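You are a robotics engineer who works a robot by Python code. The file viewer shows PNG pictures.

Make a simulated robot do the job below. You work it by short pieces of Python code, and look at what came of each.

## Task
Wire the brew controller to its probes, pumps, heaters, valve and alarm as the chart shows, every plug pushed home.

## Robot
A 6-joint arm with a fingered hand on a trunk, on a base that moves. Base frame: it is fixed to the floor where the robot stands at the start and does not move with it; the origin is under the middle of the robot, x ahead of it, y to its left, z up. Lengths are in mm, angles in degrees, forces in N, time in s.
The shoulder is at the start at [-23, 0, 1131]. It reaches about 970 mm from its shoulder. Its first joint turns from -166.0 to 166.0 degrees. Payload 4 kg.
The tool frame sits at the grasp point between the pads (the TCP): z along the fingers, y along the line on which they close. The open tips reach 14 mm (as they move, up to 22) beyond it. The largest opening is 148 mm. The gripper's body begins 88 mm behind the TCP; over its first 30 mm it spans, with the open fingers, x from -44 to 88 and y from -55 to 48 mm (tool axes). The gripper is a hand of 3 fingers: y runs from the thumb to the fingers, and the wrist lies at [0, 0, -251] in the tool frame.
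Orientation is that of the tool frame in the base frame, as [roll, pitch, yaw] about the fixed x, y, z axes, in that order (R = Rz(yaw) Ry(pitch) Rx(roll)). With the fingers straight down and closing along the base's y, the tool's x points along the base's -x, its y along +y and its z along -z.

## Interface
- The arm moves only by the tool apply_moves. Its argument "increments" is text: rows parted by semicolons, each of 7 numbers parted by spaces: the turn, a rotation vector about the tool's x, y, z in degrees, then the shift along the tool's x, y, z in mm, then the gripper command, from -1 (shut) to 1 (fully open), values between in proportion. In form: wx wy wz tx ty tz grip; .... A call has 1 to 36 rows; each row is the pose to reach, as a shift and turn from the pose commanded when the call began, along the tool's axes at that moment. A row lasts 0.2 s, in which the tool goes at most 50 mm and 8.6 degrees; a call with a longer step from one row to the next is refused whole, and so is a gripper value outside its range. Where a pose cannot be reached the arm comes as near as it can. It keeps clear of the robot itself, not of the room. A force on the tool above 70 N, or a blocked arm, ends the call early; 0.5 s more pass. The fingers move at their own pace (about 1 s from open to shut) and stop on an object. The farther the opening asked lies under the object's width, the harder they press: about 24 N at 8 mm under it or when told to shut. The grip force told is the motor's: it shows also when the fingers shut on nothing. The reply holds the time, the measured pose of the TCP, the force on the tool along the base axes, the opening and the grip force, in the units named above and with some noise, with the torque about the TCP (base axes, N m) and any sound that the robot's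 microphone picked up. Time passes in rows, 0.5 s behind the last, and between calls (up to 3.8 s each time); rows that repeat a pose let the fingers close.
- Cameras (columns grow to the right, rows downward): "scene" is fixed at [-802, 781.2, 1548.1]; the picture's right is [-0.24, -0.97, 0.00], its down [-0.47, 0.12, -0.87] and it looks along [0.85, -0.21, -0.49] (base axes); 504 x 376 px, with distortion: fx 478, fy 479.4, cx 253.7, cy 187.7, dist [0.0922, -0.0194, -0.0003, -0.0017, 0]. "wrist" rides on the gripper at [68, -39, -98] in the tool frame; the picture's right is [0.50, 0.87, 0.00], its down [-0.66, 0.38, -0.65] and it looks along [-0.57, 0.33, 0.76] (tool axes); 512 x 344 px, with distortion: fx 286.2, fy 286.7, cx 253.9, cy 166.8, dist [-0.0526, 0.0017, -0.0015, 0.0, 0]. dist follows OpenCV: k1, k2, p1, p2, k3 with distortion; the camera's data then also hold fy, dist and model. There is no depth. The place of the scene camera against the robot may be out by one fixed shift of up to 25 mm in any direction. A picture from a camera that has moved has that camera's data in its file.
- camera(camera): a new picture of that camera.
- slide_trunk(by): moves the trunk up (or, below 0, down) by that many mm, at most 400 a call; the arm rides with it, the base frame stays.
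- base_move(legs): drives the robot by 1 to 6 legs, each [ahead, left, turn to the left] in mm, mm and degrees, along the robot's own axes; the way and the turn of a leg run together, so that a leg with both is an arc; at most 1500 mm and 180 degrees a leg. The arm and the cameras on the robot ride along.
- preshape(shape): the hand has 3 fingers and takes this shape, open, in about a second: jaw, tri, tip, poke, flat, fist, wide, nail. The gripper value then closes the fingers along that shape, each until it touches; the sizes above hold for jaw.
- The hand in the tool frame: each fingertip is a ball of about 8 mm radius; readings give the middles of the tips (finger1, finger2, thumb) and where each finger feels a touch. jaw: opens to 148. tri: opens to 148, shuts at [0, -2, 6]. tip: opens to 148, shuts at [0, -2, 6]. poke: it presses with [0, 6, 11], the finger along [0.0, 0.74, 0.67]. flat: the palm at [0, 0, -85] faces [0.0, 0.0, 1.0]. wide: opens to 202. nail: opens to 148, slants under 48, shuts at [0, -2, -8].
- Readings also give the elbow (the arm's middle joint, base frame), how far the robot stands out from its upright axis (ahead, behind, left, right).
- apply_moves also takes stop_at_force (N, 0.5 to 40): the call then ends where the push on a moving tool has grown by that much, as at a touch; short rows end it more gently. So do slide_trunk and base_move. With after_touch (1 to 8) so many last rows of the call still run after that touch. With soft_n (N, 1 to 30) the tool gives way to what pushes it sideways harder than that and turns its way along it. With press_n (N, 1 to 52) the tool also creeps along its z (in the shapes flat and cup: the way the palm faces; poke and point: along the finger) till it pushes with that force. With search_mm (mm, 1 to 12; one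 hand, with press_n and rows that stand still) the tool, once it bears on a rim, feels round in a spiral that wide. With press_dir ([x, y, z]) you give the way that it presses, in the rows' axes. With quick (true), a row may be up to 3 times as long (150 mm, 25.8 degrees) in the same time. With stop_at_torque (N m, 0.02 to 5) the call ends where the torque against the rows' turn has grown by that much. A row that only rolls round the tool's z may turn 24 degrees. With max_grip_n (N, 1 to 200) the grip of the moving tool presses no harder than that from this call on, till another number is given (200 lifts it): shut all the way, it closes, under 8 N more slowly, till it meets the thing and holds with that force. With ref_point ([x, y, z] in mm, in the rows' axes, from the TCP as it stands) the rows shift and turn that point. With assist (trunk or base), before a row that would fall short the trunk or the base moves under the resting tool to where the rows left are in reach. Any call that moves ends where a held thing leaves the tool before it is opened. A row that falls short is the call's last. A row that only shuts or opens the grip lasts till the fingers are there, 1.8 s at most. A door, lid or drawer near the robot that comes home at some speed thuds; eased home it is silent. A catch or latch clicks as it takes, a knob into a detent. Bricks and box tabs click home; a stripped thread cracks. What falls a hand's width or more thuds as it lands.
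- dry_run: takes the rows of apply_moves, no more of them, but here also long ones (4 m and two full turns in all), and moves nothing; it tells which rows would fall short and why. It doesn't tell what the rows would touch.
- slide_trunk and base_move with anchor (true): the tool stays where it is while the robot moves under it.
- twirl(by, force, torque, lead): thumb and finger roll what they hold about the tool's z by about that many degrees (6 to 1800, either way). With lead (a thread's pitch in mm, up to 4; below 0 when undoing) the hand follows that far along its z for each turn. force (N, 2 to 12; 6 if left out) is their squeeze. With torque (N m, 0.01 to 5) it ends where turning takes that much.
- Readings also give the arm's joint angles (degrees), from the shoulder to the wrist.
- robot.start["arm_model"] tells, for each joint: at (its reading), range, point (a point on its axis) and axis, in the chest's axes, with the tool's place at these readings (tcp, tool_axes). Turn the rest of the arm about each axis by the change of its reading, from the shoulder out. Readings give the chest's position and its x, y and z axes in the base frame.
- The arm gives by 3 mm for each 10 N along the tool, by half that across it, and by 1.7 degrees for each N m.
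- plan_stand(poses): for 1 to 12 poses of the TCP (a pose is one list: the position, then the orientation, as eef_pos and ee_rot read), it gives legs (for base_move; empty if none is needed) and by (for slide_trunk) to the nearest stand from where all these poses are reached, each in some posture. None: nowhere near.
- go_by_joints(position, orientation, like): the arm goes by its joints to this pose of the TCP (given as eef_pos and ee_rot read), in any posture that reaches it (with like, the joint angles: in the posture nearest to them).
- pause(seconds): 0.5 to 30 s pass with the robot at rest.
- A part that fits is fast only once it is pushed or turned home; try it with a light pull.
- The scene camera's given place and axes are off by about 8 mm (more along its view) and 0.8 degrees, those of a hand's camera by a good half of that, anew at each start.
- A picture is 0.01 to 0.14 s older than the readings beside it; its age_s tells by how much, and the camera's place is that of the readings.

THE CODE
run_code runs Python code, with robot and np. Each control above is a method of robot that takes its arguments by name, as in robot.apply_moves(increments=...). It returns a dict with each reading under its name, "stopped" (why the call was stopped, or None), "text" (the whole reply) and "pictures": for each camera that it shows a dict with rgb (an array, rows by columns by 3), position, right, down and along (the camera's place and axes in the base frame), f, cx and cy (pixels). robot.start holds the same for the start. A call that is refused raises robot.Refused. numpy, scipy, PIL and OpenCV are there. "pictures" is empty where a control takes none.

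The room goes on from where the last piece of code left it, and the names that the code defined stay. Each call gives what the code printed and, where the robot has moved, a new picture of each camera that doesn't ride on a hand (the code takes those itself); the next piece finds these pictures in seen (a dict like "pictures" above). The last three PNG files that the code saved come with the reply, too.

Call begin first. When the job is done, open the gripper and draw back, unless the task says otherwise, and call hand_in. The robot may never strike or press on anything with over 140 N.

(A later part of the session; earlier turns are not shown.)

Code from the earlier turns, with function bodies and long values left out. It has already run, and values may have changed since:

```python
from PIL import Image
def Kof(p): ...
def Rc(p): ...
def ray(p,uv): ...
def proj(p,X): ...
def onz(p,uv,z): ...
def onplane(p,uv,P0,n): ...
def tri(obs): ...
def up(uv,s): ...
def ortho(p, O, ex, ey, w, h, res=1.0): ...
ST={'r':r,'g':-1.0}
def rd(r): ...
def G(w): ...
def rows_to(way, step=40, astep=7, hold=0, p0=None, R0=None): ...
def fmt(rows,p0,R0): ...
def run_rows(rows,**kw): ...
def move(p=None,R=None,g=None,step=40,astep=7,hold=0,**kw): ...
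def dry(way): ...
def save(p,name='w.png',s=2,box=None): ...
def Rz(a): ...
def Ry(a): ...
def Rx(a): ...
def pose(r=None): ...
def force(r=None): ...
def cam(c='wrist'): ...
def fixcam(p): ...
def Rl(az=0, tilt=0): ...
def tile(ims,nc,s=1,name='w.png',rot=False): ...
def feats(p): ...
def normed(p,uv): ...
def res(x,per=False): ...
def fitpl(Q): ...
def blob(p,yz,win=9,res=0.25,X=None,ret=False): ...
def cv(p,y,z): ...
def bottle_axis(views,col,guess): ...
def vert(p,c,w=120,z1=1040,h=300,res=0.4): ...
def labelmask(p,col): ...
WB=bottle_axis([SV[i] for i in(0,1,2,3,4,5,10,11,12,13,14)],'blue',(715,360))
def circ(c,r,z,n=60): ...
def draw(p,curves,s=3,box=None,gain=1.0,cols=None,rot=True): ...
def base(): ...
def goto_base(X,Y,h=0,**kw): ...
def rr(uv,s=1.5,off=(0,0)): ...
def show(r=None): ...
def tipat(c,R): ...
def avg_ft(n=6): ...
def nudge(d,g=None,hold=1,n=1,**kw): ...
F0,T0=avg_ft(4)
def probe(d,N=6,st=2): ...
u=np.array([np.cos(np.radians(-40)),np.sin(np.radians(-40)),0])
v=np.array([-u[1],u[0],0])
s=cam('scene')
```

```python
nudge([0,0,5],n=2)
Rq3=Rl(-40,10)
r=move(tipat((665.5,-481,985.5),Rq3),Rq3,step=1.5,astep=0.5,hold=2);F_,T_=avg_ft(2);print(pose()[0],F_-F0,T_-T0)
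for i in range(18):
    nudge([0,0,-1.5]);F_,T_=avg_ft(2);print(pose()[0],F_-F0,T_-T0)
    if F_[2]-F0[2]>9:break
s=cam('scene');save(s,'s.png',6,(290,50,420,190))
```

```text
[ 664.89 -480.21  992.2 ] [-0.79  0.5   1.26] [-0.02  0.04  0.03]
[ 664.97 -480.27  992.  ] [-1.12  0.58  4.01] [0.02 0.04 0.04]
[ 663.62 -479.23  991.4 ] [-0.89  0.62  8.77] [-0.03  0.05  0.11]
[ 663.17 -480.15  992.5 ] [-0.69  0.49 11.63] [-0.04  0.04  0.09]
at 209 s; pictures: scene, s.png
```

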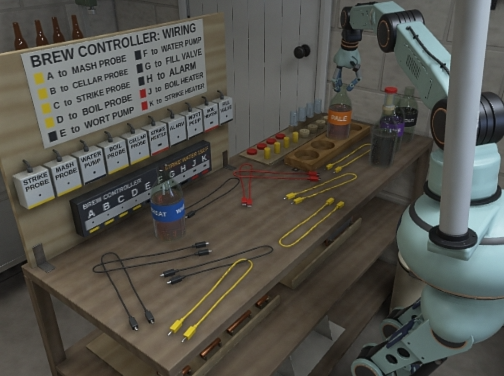

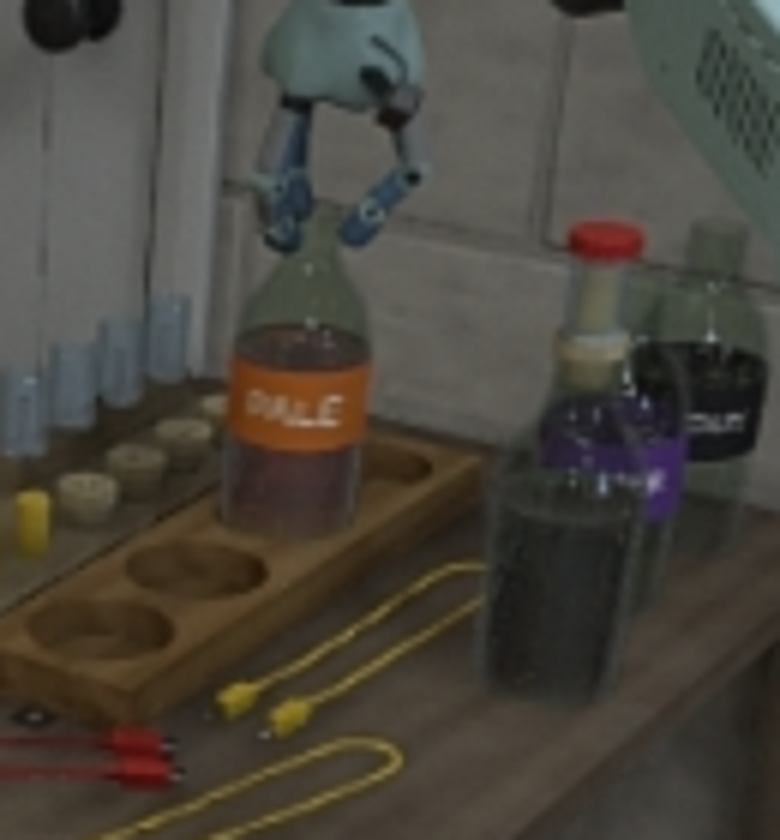

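```python
q0=cam()
r=move(g=G(46),hold=5);show()
q1=cam()
r=rd(robot.pause(seconds=2));show()
tile([draw(q,[],3,(140,0,240,220),gain=1.6) for q in(q0,q1)],2,name='o.png')
s=cam('scene');save(s,'s.png',6,(290,50,420,190))
```

```text
p [ 662.85 -479.9   992.2 ] F [-0.16  0.44 -1.06] T [-0.01 -0.03  0.01] {'grip_width': 43.4, 'grip_force': 0.0, 'fingertips': [[22.6, 12.7, 4.1], [-24.4, 14.1, 5.0], [0.4, -26.6, 5.3]], 'touch': [[15.8, 10.5, 4.9], None, None]}
p [ 662.93 -479.96  992.5 ] F [-0.15  0.46  0.  ] T [0.   0.   0.04] {'grip_width': 44.5, 'grip_force': 0.1, 'fingertips': [[22.6, 12.7, 4.1], [-24.4, 14.1, 5.0], [0.4, -26.6, 5.3]], 'touch': [[16.6, 10.1, 4.1], None, None]}
at 215 s; pictures: scene, o.png, s.png
```

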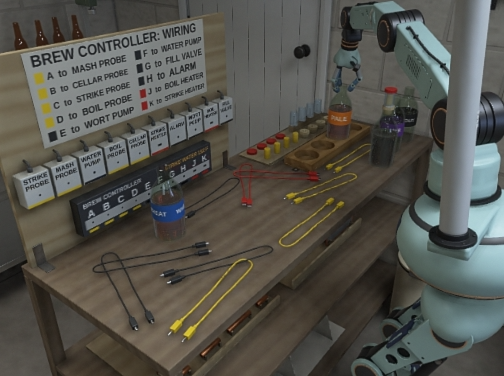

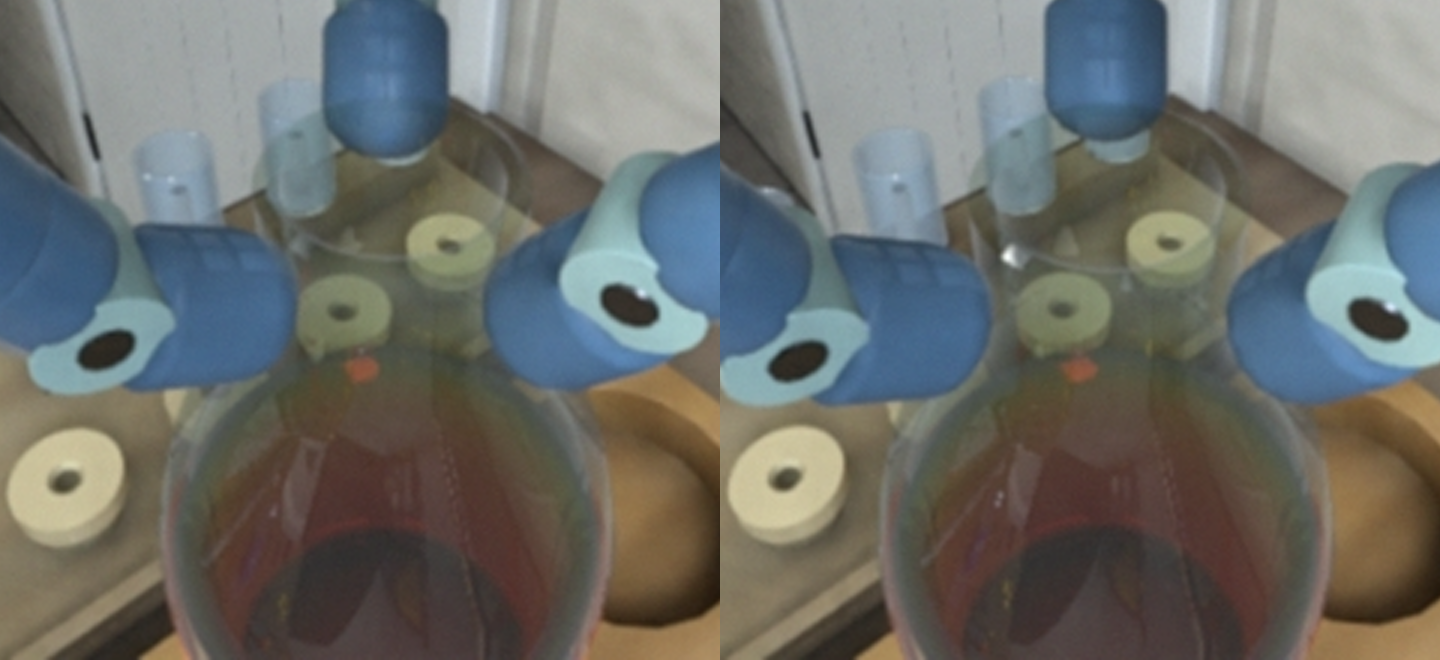

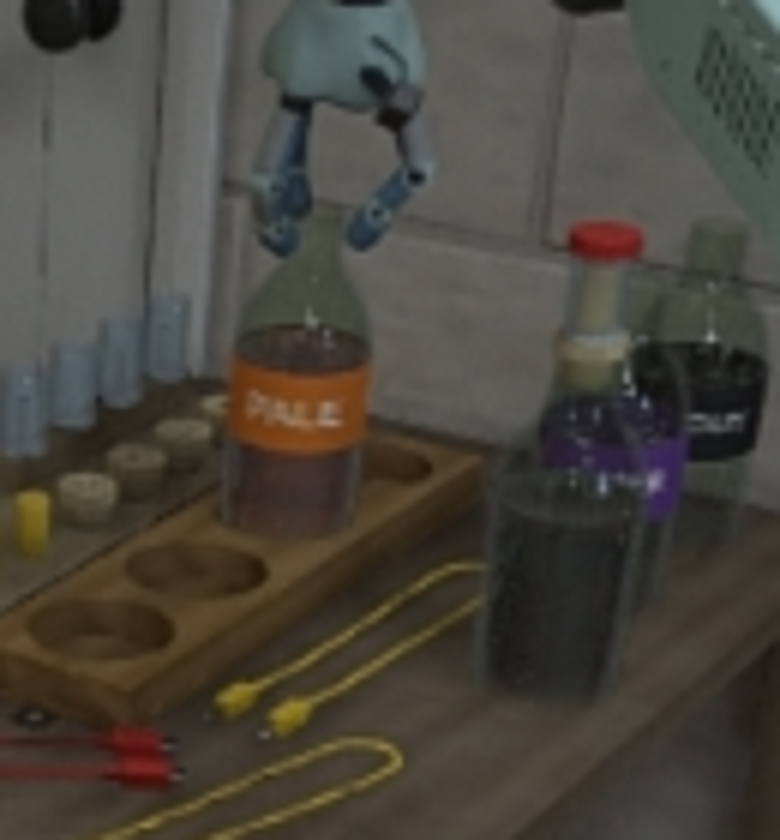

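```python
qs=[]
for w in(54,62):
    r=move(g=G(w),hold=6);show();qs.append(cam())
tile([draw(q,[],3,(140,0,240,220),gain=1.6) for q in qs],2,name='o.png')
s=cam('scene');save(s,'s.png',6,(290,50,420,190))
```

```text
p [ 662.87 -480.04  992.5 ] F [-0.    0.08  0.05] T [ 0.02 -0.01  0.  ] {'grip_width': 53.9, 'grip_force': 0.1, 'fingertips': [[30.0, 17.7, 6.7], [-29.8, 17.2, 5.0], [-0.1, -34.6, 7.1]]}
p [ 662.87 -480.04  992.5 ] F [-0.01 -0.02  0.08] T [ 0.01 -0.02 -0.01] {'grip_width': 61.9, 'grip_force': 0.0, 'fingertips': [[34.2, 20.3, 6.4], [-32.7, 18.6, 5.6], [-0.3, -39.2, 5.8]]}
at 218 s; pictures: scene, o.png, s.png
```

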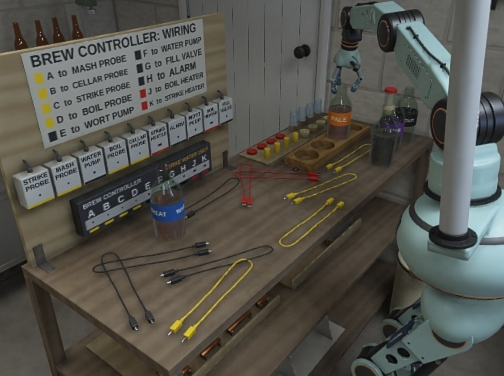

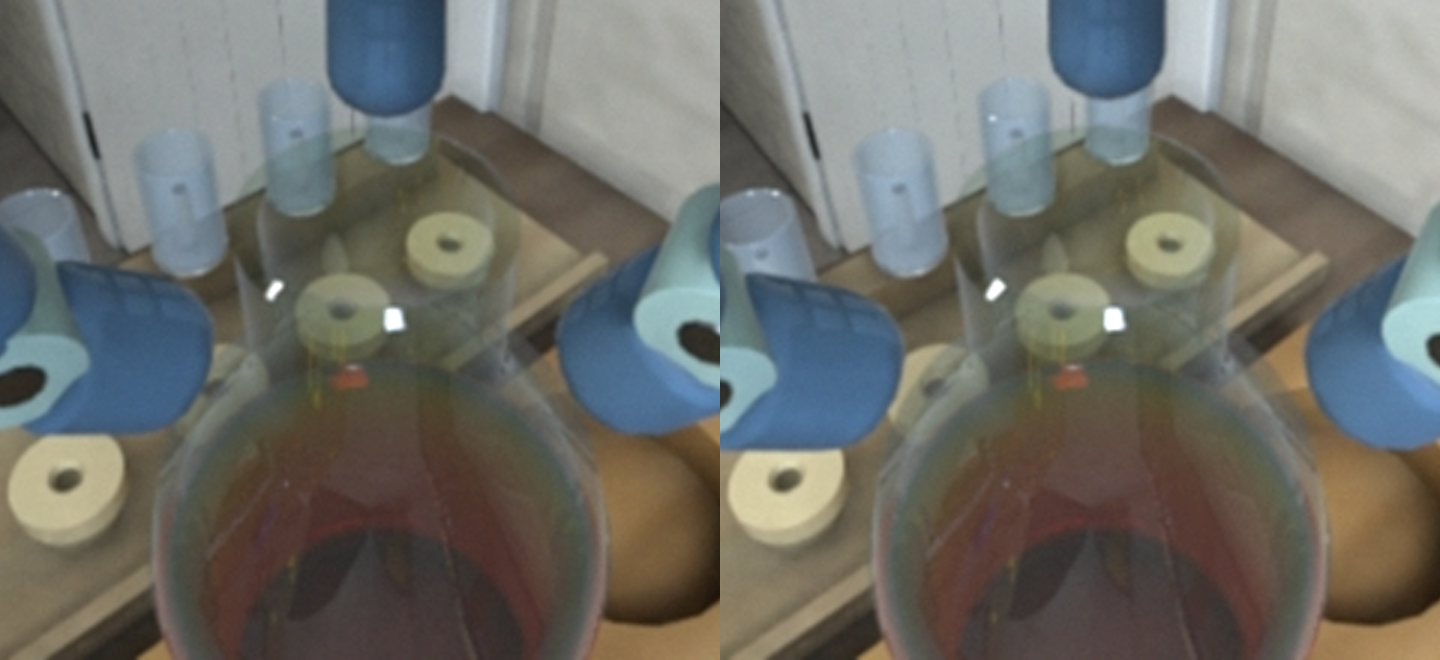

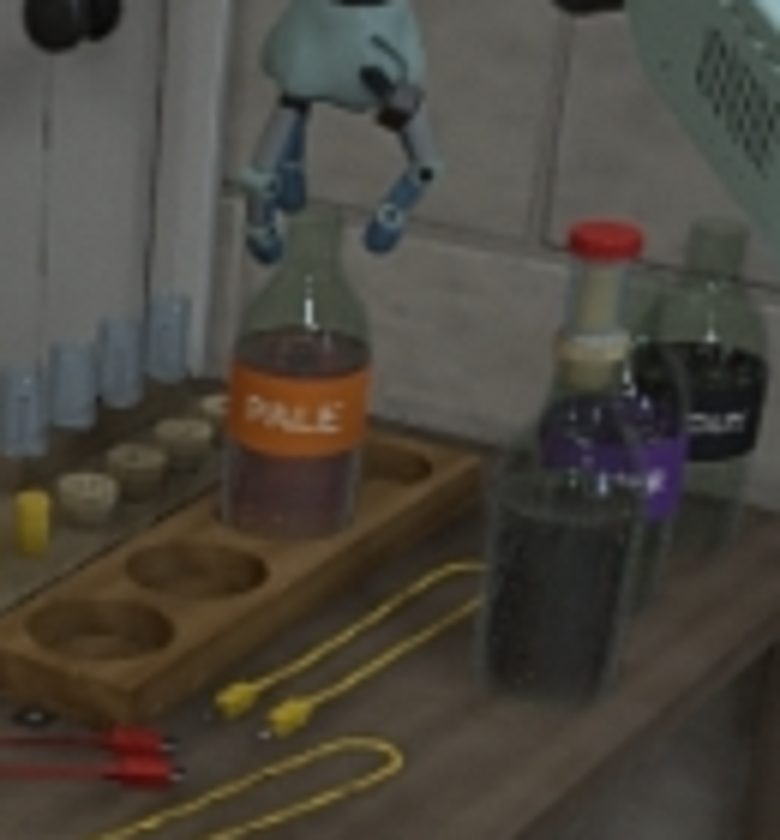

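```python
r=move(g=G(80),hold=1)
r=move(pose()[0]+[0,0,70],step=15)
r=move((610,-330,1090),Rl(-60,-5),g=1,hold=3);C1=cam()
r=move((600,-300,1010),Rl(-65,0),hold=3);C2=cam()
save(draw(C2,[circ((666.5,-481),45,791),circ((666.5,-370),45,791)],4,(130,60,260,240),gain=1.7),s=1)
Image.fromarray(np.hstack([np.clip(vert(q,(660,-474))*1.7,0,255).astype(np.uint8) for q in (C1,C2)])).save('o.png')
```

```text
at 224 s; pictures: scene, w.png, o.png
```

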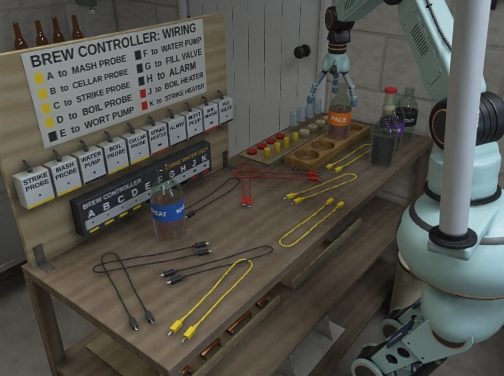

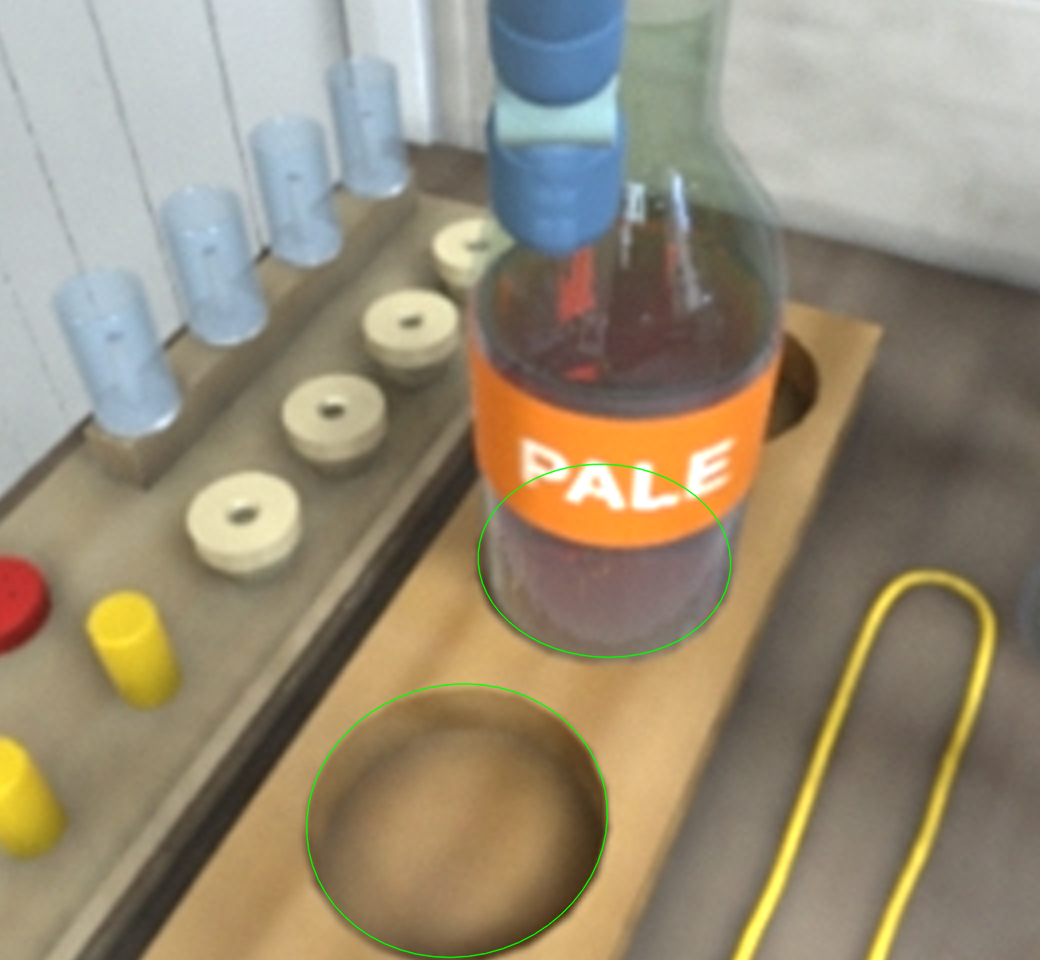

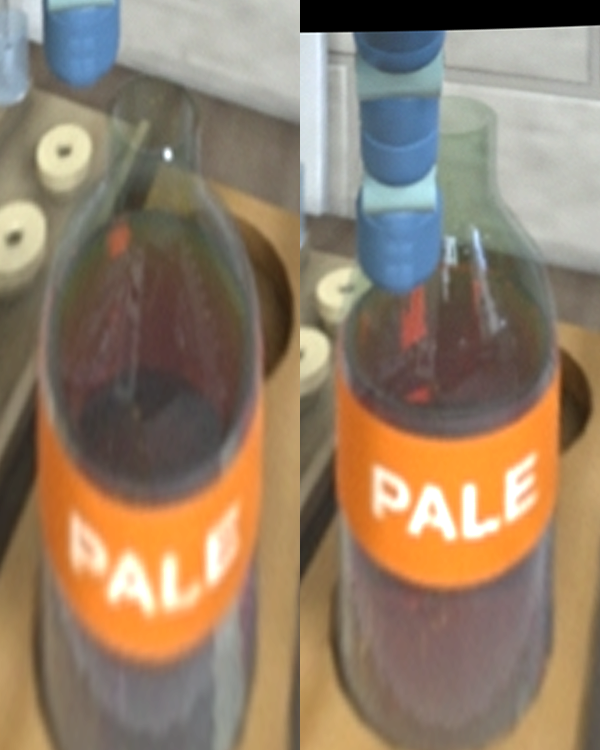

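```python
r=move((560,-150,1100),Rl(-20,0))
r=move((520,100,1100),Rl(10,0),g=G(75))
goto_base(170,5)
Rw=Rl(20,0);Rw2=Rl(-35,0)
print(dry([(tipat((720,363,1030),Rw),Rw),(tipat((720,363,956),Rw),Rw),(tipat((666,-370,1020),Rw2),Rw2)]))
r=move(tipat((720,363,1030),Rw),Rw,hold=1)
r=move(tipat((720,363,992),Rw),Rw,hold=2);show()
p=cam();a=draw(p,[circ(WB,18,972)[:30]],2,gain=1.4);save(a,s=1)
```

```text
BASE STOPPED stopped in leg 1: the robot was blocked (the scanner: something stands in the base's way); the commanded pose is now the measured one
base [123.24   4.28  -0.05]
would fall short: row 1, 2 (row 1: the arm is stretched; short by 12.0 mm and 0.0 degrees; another posture of the arm reaches the last pose; with assist the robot looks for a place from which the rows are in reach)
fingertips at the last pose, as now bent (base frame): [[728.0, 151.0, 1020.0], [798.0, 115.0, 1020.0], [732.0, 73.0, 1019.0]]
p [ 715.85  357.11 1017.3 ] F [-0.24  0.18 -0.6 ] T [-0.03 -0.03  0.01] {'grip_width': 74.6, 'grip_force': 0.1, 'fingertips': [[40.3, 22.5, 6.0], [-38.7, 23.0, 6.1], [0.6, -44.2, 5.7]], 'out of reach, approached as far as the arm can': 'row 2 (row 2: the arm is stretched; short by 21.0 mm and 0.0 degrees)', 'stops so far': 1}
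at 233 s; pictures: scene, w.png
```

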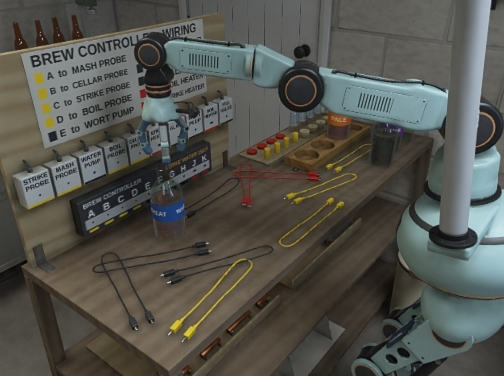

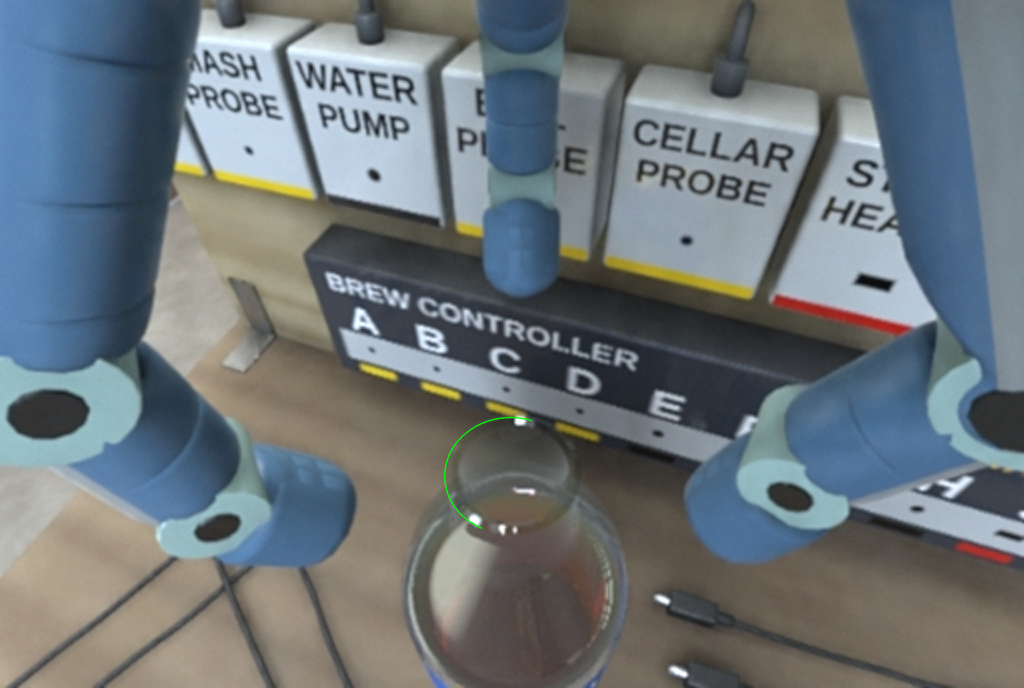

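```python
r=move((600,250,1080),Rw)
goto_base(118,140)
r=move(tipat((720,363,1030),Rw),Rw,hold=1)
r=move(tipat((720,363,992),Rw),Rw,hold=2);show()
p=cam();a=draw(p,[circ(WB,18,972)[:30]],2,gain=1.4);save(a,s=1)
```

```text
base [114.78 138.81  -0.65]
p [721.94 362.9  998.  ] F [ 0.52 -0.13 -0.06] T [-0.01 -0.01 -0.01] {'grip_width': 74.6, 'grip_force': 0.1, 'fingertips': [[40.3, 22.5, 6.0], [-38.7, 23.0, 6.1], [0.6, -44.2, 5.7]], 'stops so far': 1}
at 238 s; pictures: scene, w.png
```

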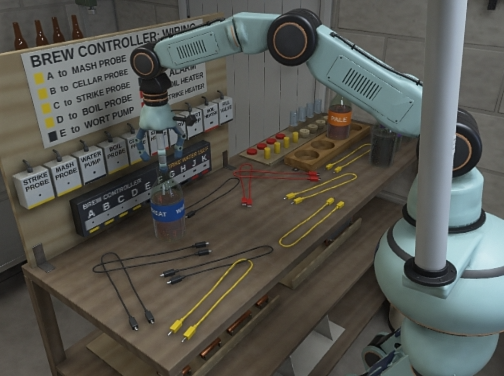

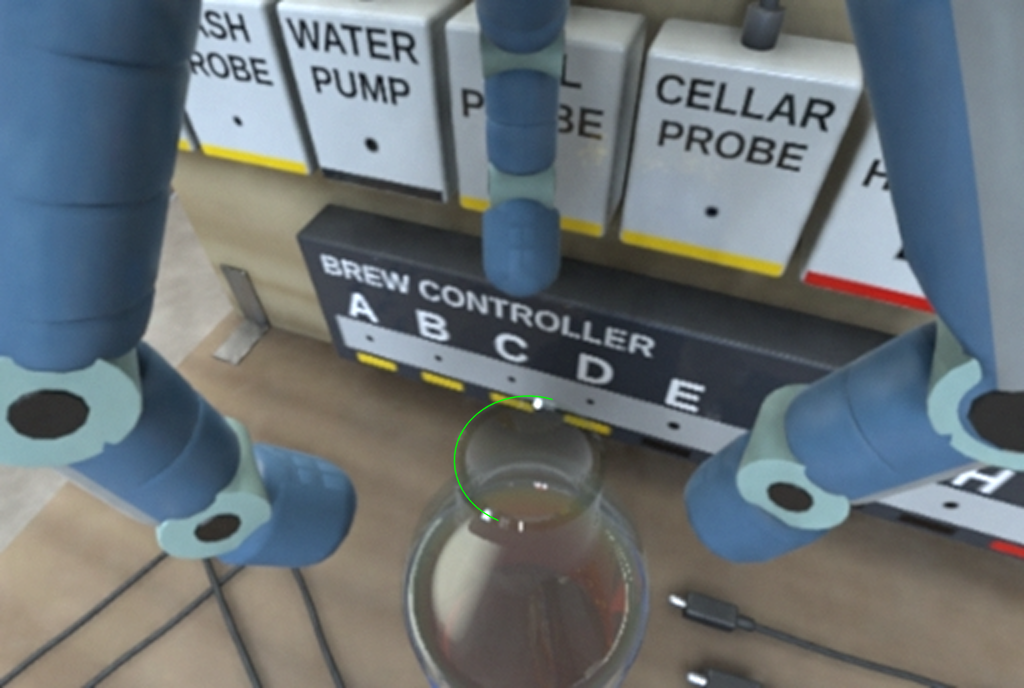

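```python
r=move(tipat((720,362.5,954),Rw),Rw,step=10,hold=1,stop_at_force=6);show()
r=move(g=G(44));
r=move(g=-1,hold=4);show()
WHEAT_G=pose();q0=cam()
r=move(pose()[0]+[0,0,10],step=2,hold=4);show()
r=move(pose()[0]+[0,0,20],step=4,hold=4);show();q1=cam()
tile([draw(q,[],3,(140,20,240,220),gain=1.6) for q in(q0,q1)],2,name='o.png')
```

```text
p [719.01 364.01 956.8 ] F [0.68 0.23 0.6 ] T [ 0.   -0.01 -0.02] {'grip_width': 74.6, 'grip_force': 0.1, 'fingertips': [[40.3, 22.5, 6.0], [-38.7, 23.0, 6.1], [0.6, -44.2, 5.7]], 'stops so far': 1}
p [719.41 363.71 956.3 ] F [-0.78 -0.05 -0.23] T [-0.01  0.01 -0.03] {'grip_width': 33.2, 'grip_force': 17.0, 'fingertips': [[17.1, 8.6, 4.9], [-21.6, 12.8, 5.4], [-0.2, -23.8, 4.9]], 'touch': [[11.6, 9.0, 5.0], [-19.2, 10.1, 5.0], [-1.0, -19.5, 5.0]], 'stops so far': 1}
p [719.8 362.9 967.8] F [  0.03   0.2  -10.01] T [ 0.03  0.01 -0.01] {'grip_width': 33.3, 'grip_force': 23.7, 'fingertips': [[15.8, 9.2, 5.1], [-23.1, 13.0, 5.7], [-0.2, -23.8, 4.9]], 'touch': [[11.4, 9.0, 4.8], [-19.3, 10.1, 6.6], [-2.3, -20.6, 4.8]], 'stops so far': 1}
p [718.56 361.46 989.4 ] F [  0.05  -0.09 -10.04] T [-0.01  0.04  0.  ] {'grip_width': 33.3, 'grip_force': 23.8, 'fingertips': [[15.8, 9.2, 5.1], [-23.1, 13.0, 5.7], [-0.2, -23.8, 4.9]], 'touch': [[11.5, 8.3, 5.6], [-18.5, 9.5, 6.2], [-2.5, -20.5, 4.7]], 'stops so far': 1}
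at 249 s; pictures: scene, o.png
```

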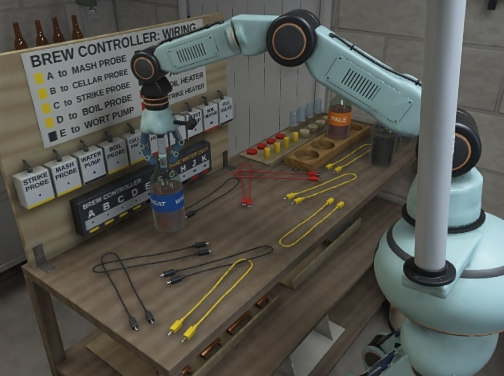

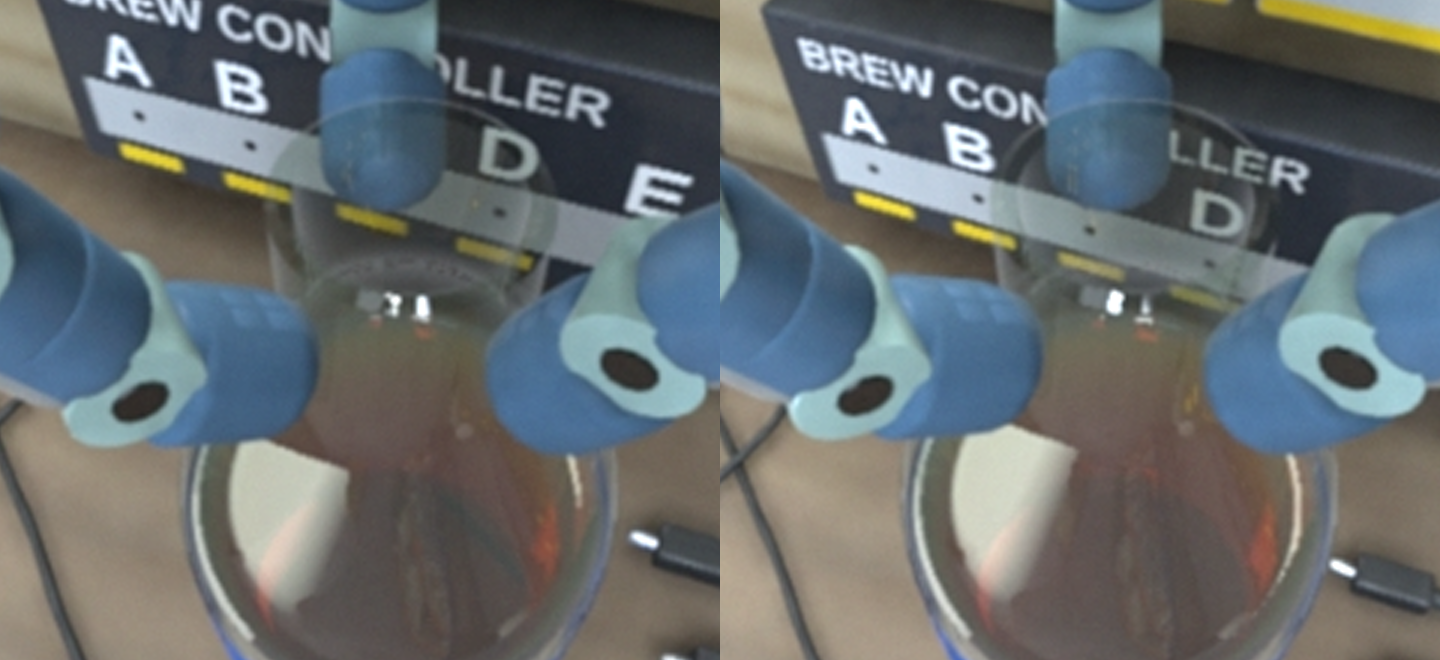

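```python
offW=np.array([-4.7,-1.3,5.5])
def at(c,R,off): return np.array(c,float)-R@off
r=move(at((640,300,985),Rw,offW),Rw,step=12)
Rm=Rl(-5,0)
r=move(at((620,20,985),Rm,offW),Rm,step=14,astep=3,hold=2);show()
goto_base(115,0,anchor=True);show()
r=move(at((630,-60,1008),Rm,offW),Rm,step=8,astep=3)
r=move(at((665.5,-369.5,1008),Rw2,offW),Rw2,step=14,astep=3,hold=5);show()
F0,T0=avg_ft(4);print(F0,T0)
s=cam('scene');save(s,'s.png',6,(290,50,420,190))
```

```text
p [615.82  23.69 991.1 ] F [ 0.12 -0.29 -9.81] T [ 0.01  0.04 -0.01] {'grip_width': 33.1, 'grip_force': 24.0, 'fingertips': [[15.7, 10.1, 6.4], [-23.1, 13.0, 5.7], [-0.2, -23.8, 4.9]], 'touch': [[11.6, 8.4, 5.6], [-18.2, 10.2, 6.1], [-2.1, -19.3, 5.1]], 'stops so far': 1}
base [115.7    0.87  -0.35]
p [615.45  24.36 991.3 ] F [-0.38  0.16 -9.9 ] T [ 0.05  0.01 -0.02] {'grip_width': 32.7, 'grip_force': 24.1, 'fingertips': [[15.7, 10.1, 6.4], [-23.1, 13.0, 5.7], [-0.2, -23.8, 4.9]], 'touch': [[11.4, 8.1, 5.6], [-19.0, 9.5, 6.2], [-1.7, -19.0, 5.0]], 'stops so far': 1}
p [ 666.68 -363.02 1012.4 ] F [  0.16  -0.05 -10.05] T [ 0.09  0.04 -0.01] {'grip_width': 31.7, 'grip_force': 24.1, 'fingertips': [[15.7, 10.1, 6.4], [-23.1, 13.0, 5.7], [0.0, -23.7, 6.8]], 'touch': [[10.9, 7.5, 5.8], [-19.4, 10.2, 5.8], [-1.5, -19.1, 5.8]], 'stops so far': 1}
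[ -0.02  -0.15 -10.25] [ 0.06  0.01 -0.  ]
at 272 s; pictures: scene, s.png
```

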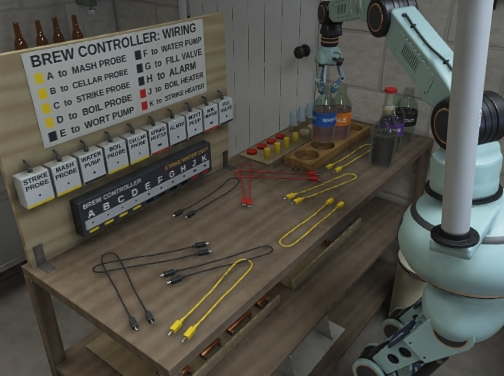

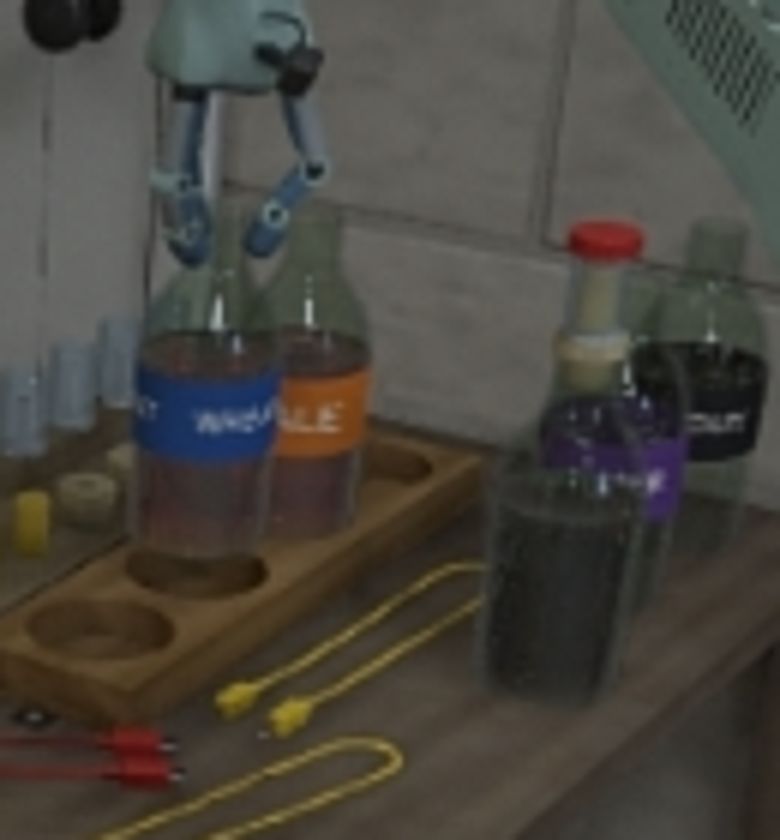

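```python
r=move(at((665,-369.5,992),Rw2,offW),Rw2,step=3,hold=3)
for i in range(20):
    nudge([0,0,-2]);F_,T_=avg_ft(2);print(pose()[0]+pose()[1]@offW,F_-F0,T_-T0)
    if F_[2]-F0[2]>3.5:break
```

```text
[ 664.74 -370.76  989.71] [-0.03  0.21  0.46] [ 0.01  0.01 -0.03]
[ 664.12 -372.05  986.51] [0.27 0.13 0.13] [0.   0.   0.01]
[ 665.09 -371.29  986.51] [-0.05  0.41  0.29] [ 0.02 -0.01  0.  ]
[ 664.93 -370.16  983.3 ] [0.5  0.71 0.86] [ 0.07 -0.08  0.02]
[ 665.18 -369.84  981.3 ] [0.4  0.06 3.29] [-0.01 -0.03  0.02]
[ 663.69 -371.11  982.3 ] [-1.5  -2.21  5.7 ] [-0.03 -0.   -0.  ]
at 286 s; pictures: scene
```

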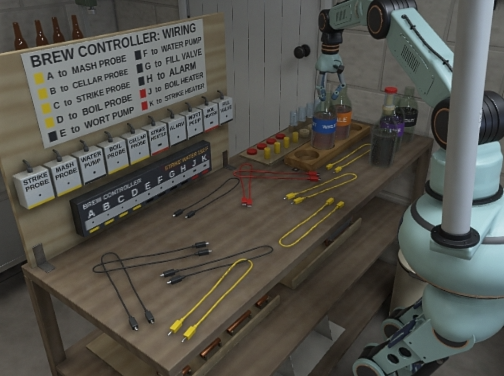

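```python
for i in range(14):
    d=F_-F0
    nudge([np.clip(d[0]*0.8,-1.5,1.5),np.clip(d[1]*0.8,-1.5,1.5),-1.2 if d[2]<9 else 0]);F_,T_=avg_ft(2);print(pose()[0]+pose()[1]@offW,F_-F0,T_-T0)
    if F_[2]-F0[2]>9 and np.linalg.norm((F_-F0)[:2])<0.8:break
s=cam('scene');save(s,'s.png',6,(290,50,420,190))
```

```text
[ 663.27 -373.82  981.32] [-2.05 -2.97  8.33] [-0.03 -0.    0.01]
[ 660.63 -374.44  980.41] [-1.8  -2.12  8.45] [-0.04 -0.   -0.01]
[ 659.6  -377.93  981.11] [ 0.48 -0.28 12.33] [-0.04 -0.05 -0.04]
at 292 s; pictures: scene, s.png
```

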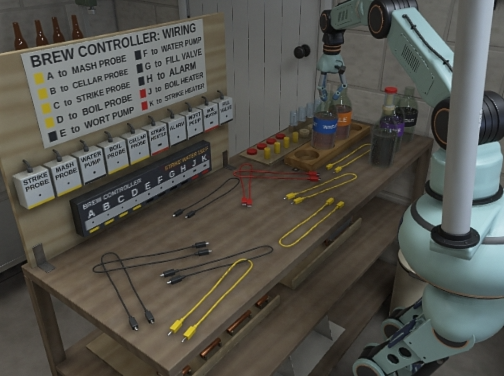

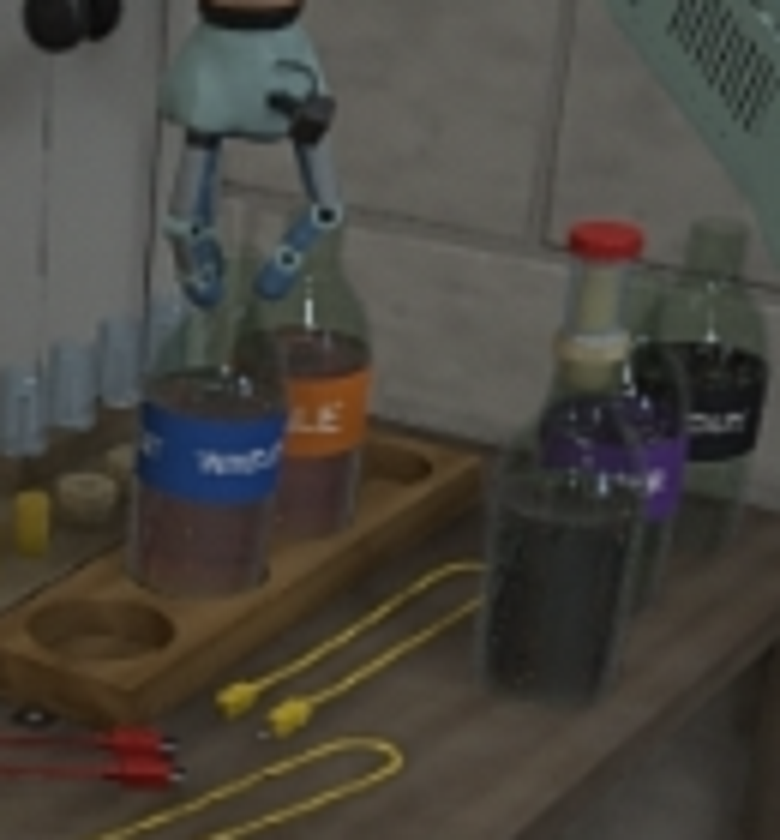

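```python
nudge([0,0,6],n=2)
r=move(at((662.5,-372.5,985),Rw2,offW),Rw2,step=1.5,hold=2);F_,T_=avg_ft(2);print(pose()[0]+pose()[1]@offW,F_-F0,T_-T0)
for i in range(18):
    nudge([0,0,-1.5]);F_,T_=avg_ft(2);print(pose()[0]+pose()[1]@offW,F_-F0,T_-T0)
    if F_[2]-F0[2]>8:break
```

```text
[ 661.89 -372.48  985.4 ] [0.57 0.35 0.79] [ 0.03 -0.03  0.02]
[ 662.13 -372.67  982.9 ] [0.25 0.55 0.33] [-0.   -0.05  0.01]
[ 662.56 -373.25  982.4 ] [0.26 0.21 2.42] [-0.    0.01 -0.  ]
[ 662.72 -373.38  982.01] [ 0.15 -0.15  6.61] [-0.03 -0.01  0.01]
[ 662.06 -372.11  981.51] [ 0.33 -0.48  9.67] [-0.05 -0.02  0.01]
at 303 s; pictures: scene
```

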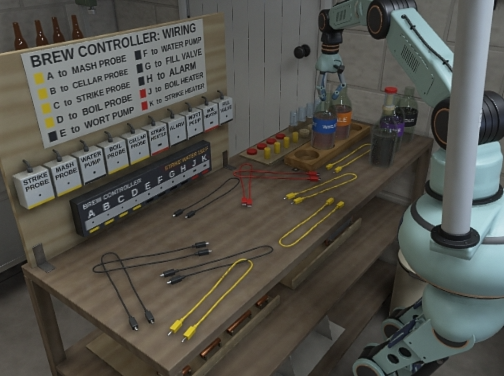

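```python
qs=[cam()]
for w in(46,54,64):
    r=move(g=G(w),hold=6);show();qs.append(cam())
tile([draw(q,[],2,(140,0,240,220),gain=1.6) for q in qs],2,name='o.png')
s=cam('scene');save(s,'s.png',6,(290,50,420,190))
```

```text
p [ 661.58 -367.68  987.5 ] F [ 0.13 -0.47 -1.06] T [ 0.02  0.01 -0.03] {'grip_width': 48.4, 'grip_force': 0.0, 'fingertips': [[27.3, 16.3, 5.6], [-29.3, 16.8, 5.9], [0.1, -30.8, 5.2]], 'touch': [None, [-23.5, 11.8, 5.9], None], 'stops so far': 1}
p [ 661.58 -367.68  987.4 ] F [ 0.28 -0.44 -0.02] T [-0.02  0.02  0.  ] {'grip_width': 57.1, 'grip_force': 0.2, 'fingertips': [[29.6, 17.6, 6.3], [-33.3, 18.8, 5.7], [0.1, -34.7, 6.3]], 'touch': [None, [-27.7, 14.2, 5.0], None], 'stops so far': 1}
p [ 661.42 -367.56  987.6 ] F [ 0.   -0.08  0.09] T [ 0.01 -0.02 -0.02] {'grip_width': 64.4, 'grip_force': 0.0, 'fingertips': [[34.2, 20.4, 6.6], [-35.3, 20.1, 6.3], [-0.2, -40.0, 6.6]], 'stops so far': 1}
at 310 s; pictures: scene, o.png, s.png
```

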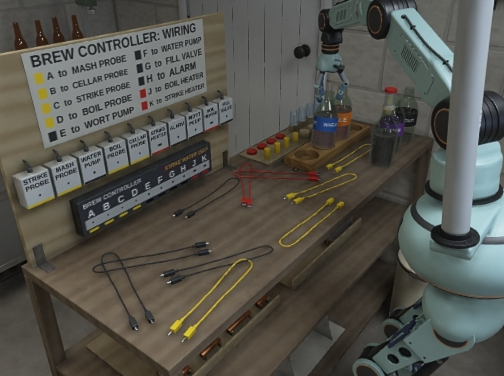

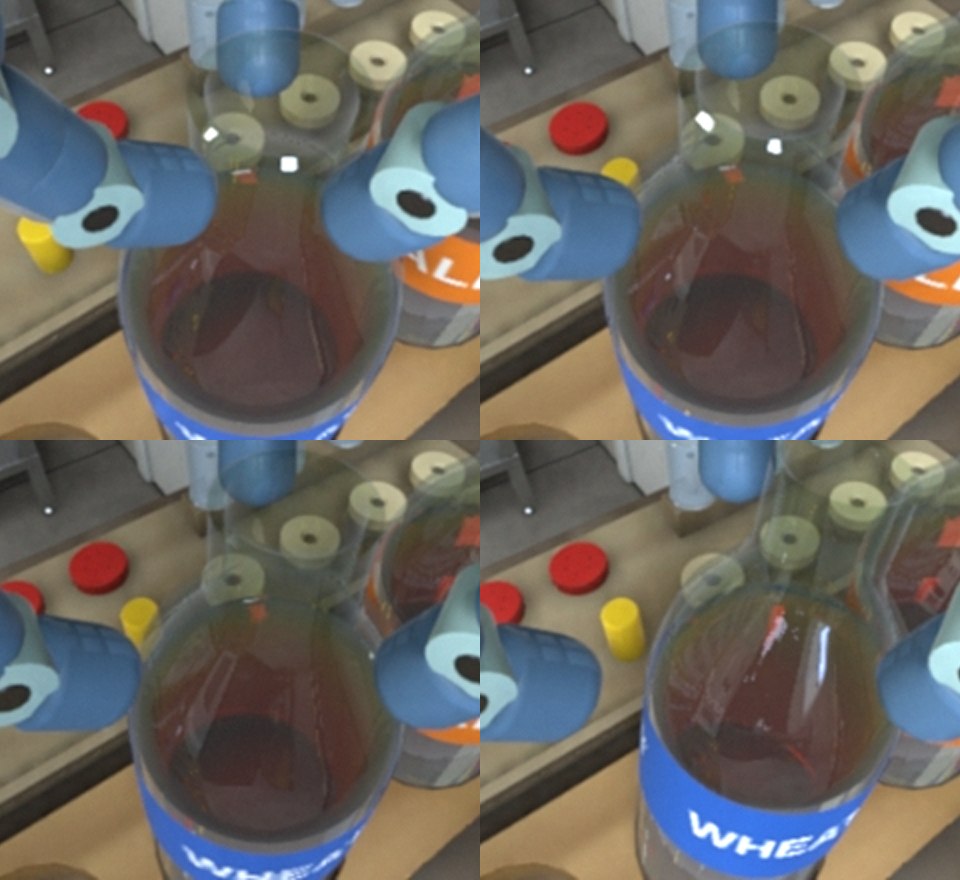

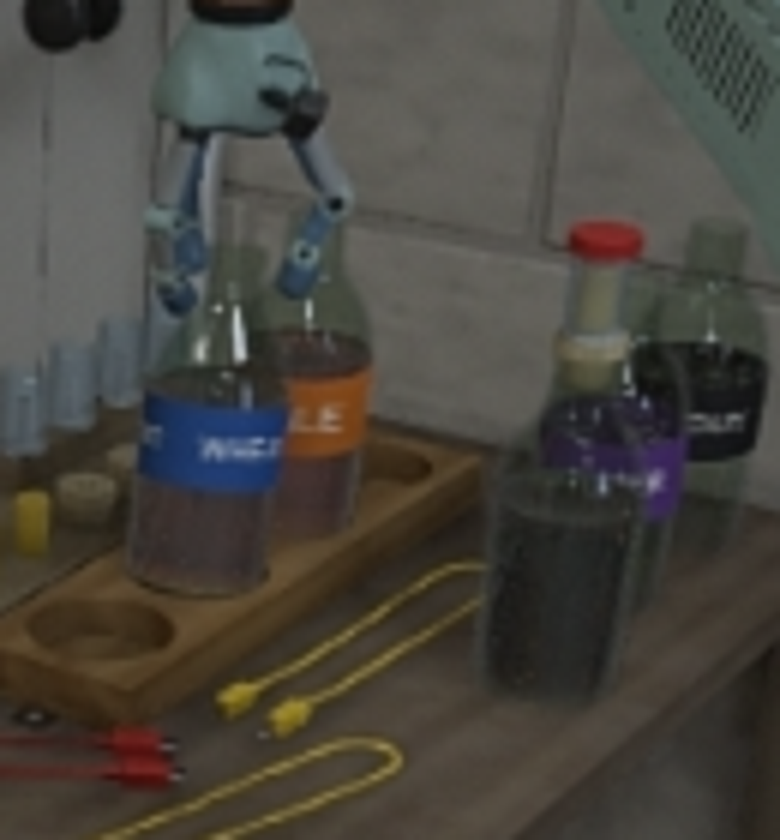

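```python
q0=cam();r=rd(robot.pause(seconds=2));show();q1=cam()
tile([draw(q,[],1.5,gain=1.6) for q in (q0,q1)],2,name='o.png')
s=cam('scene');save(s,'s.png',6,(290,50,420,190))
```

```text
p [ 661.42 -367.56  987.6 ] F [-0.17  0.01  0.01] T [ 0.    0.   -0.02] {'grip_width': 64.4, 'grip_force': 0.0, 'fingertips': [[34.2, 20.4, 6.6], [-35.3, 20.1, 6.3], [-0.2, -40.0, 6.6]], 'stops so far': 1}
at 312 s; pictures: scene, o.png, s.png
```

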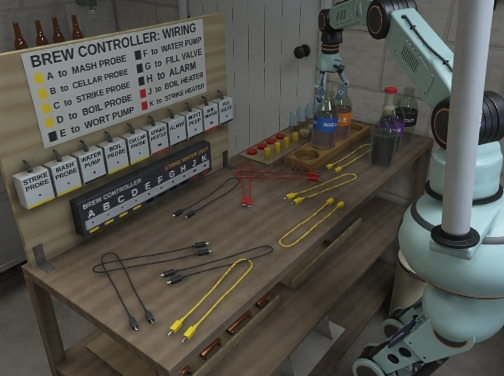

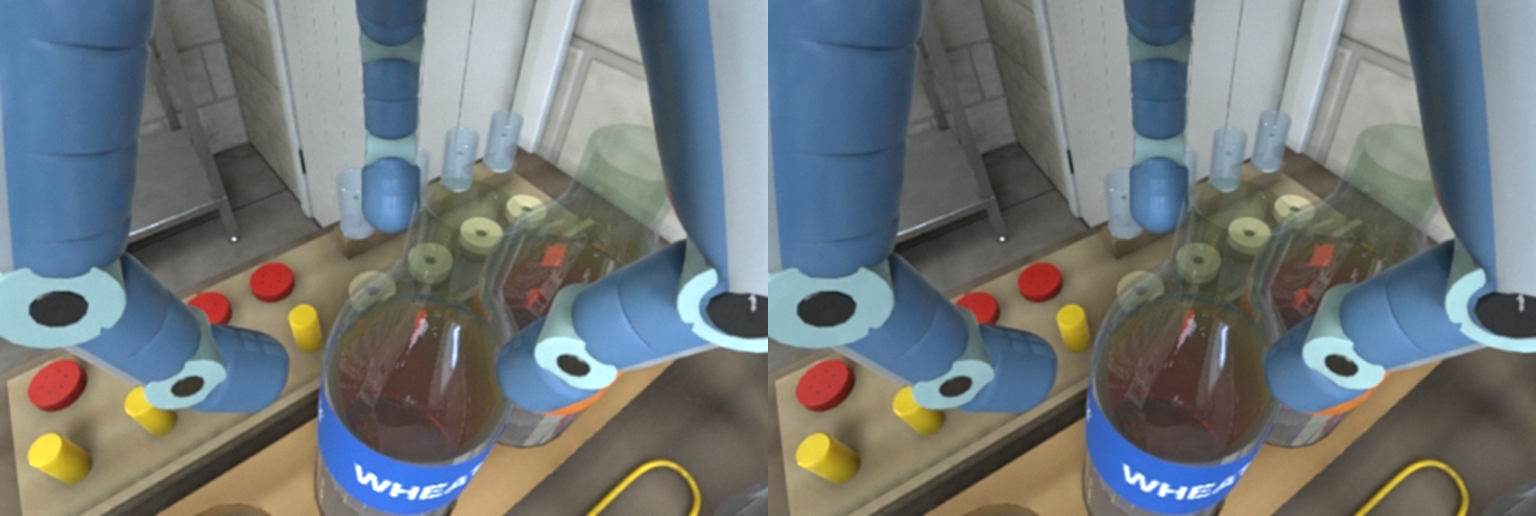

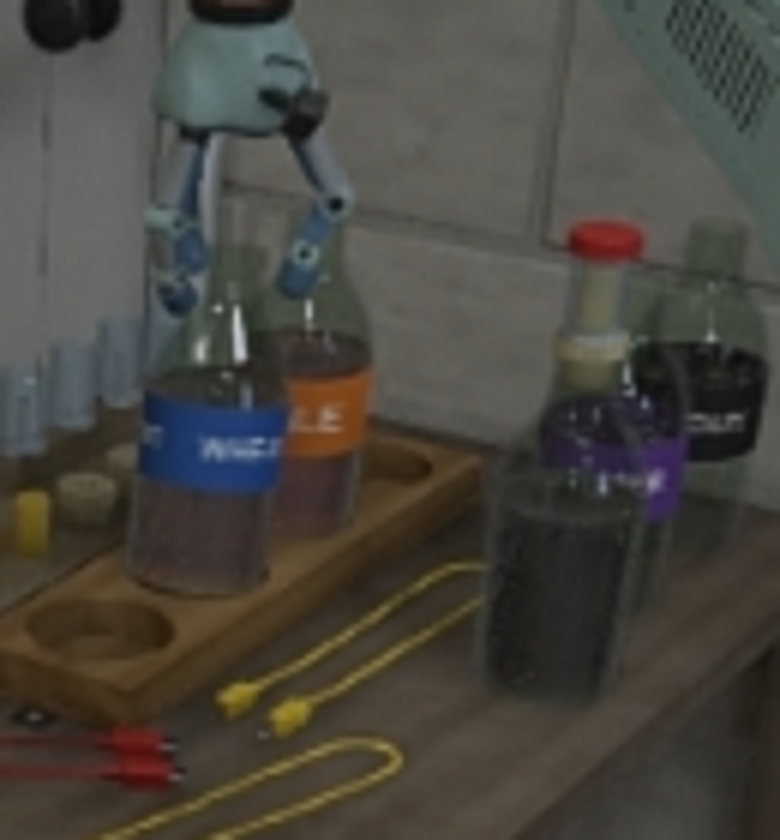

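```python
r=move(g=G(90),hold=2)
r=move(pose()[0]+[0,0,50],step=10,hold=2);C1=cam()
r=move((570,-340,1030),Rl(-30,10),hold=3,g=1);C2=cam()
r=move((660,-280,1030),Rl(-100,5),hold=3);C3=cam()
g_=(668,-402,992)
ims=[]
for q in(C1,C2,C3):
    u_,v_=proj(q,g_);ims.append(draw(q,[circ(g_,18,g_[2])[:30]],3,(u_-80,v_-150,160,200),gain=1.7))
tile(ims,3,name='o.png')
```

```text
at 320 s; pictures: scene, o.png
```

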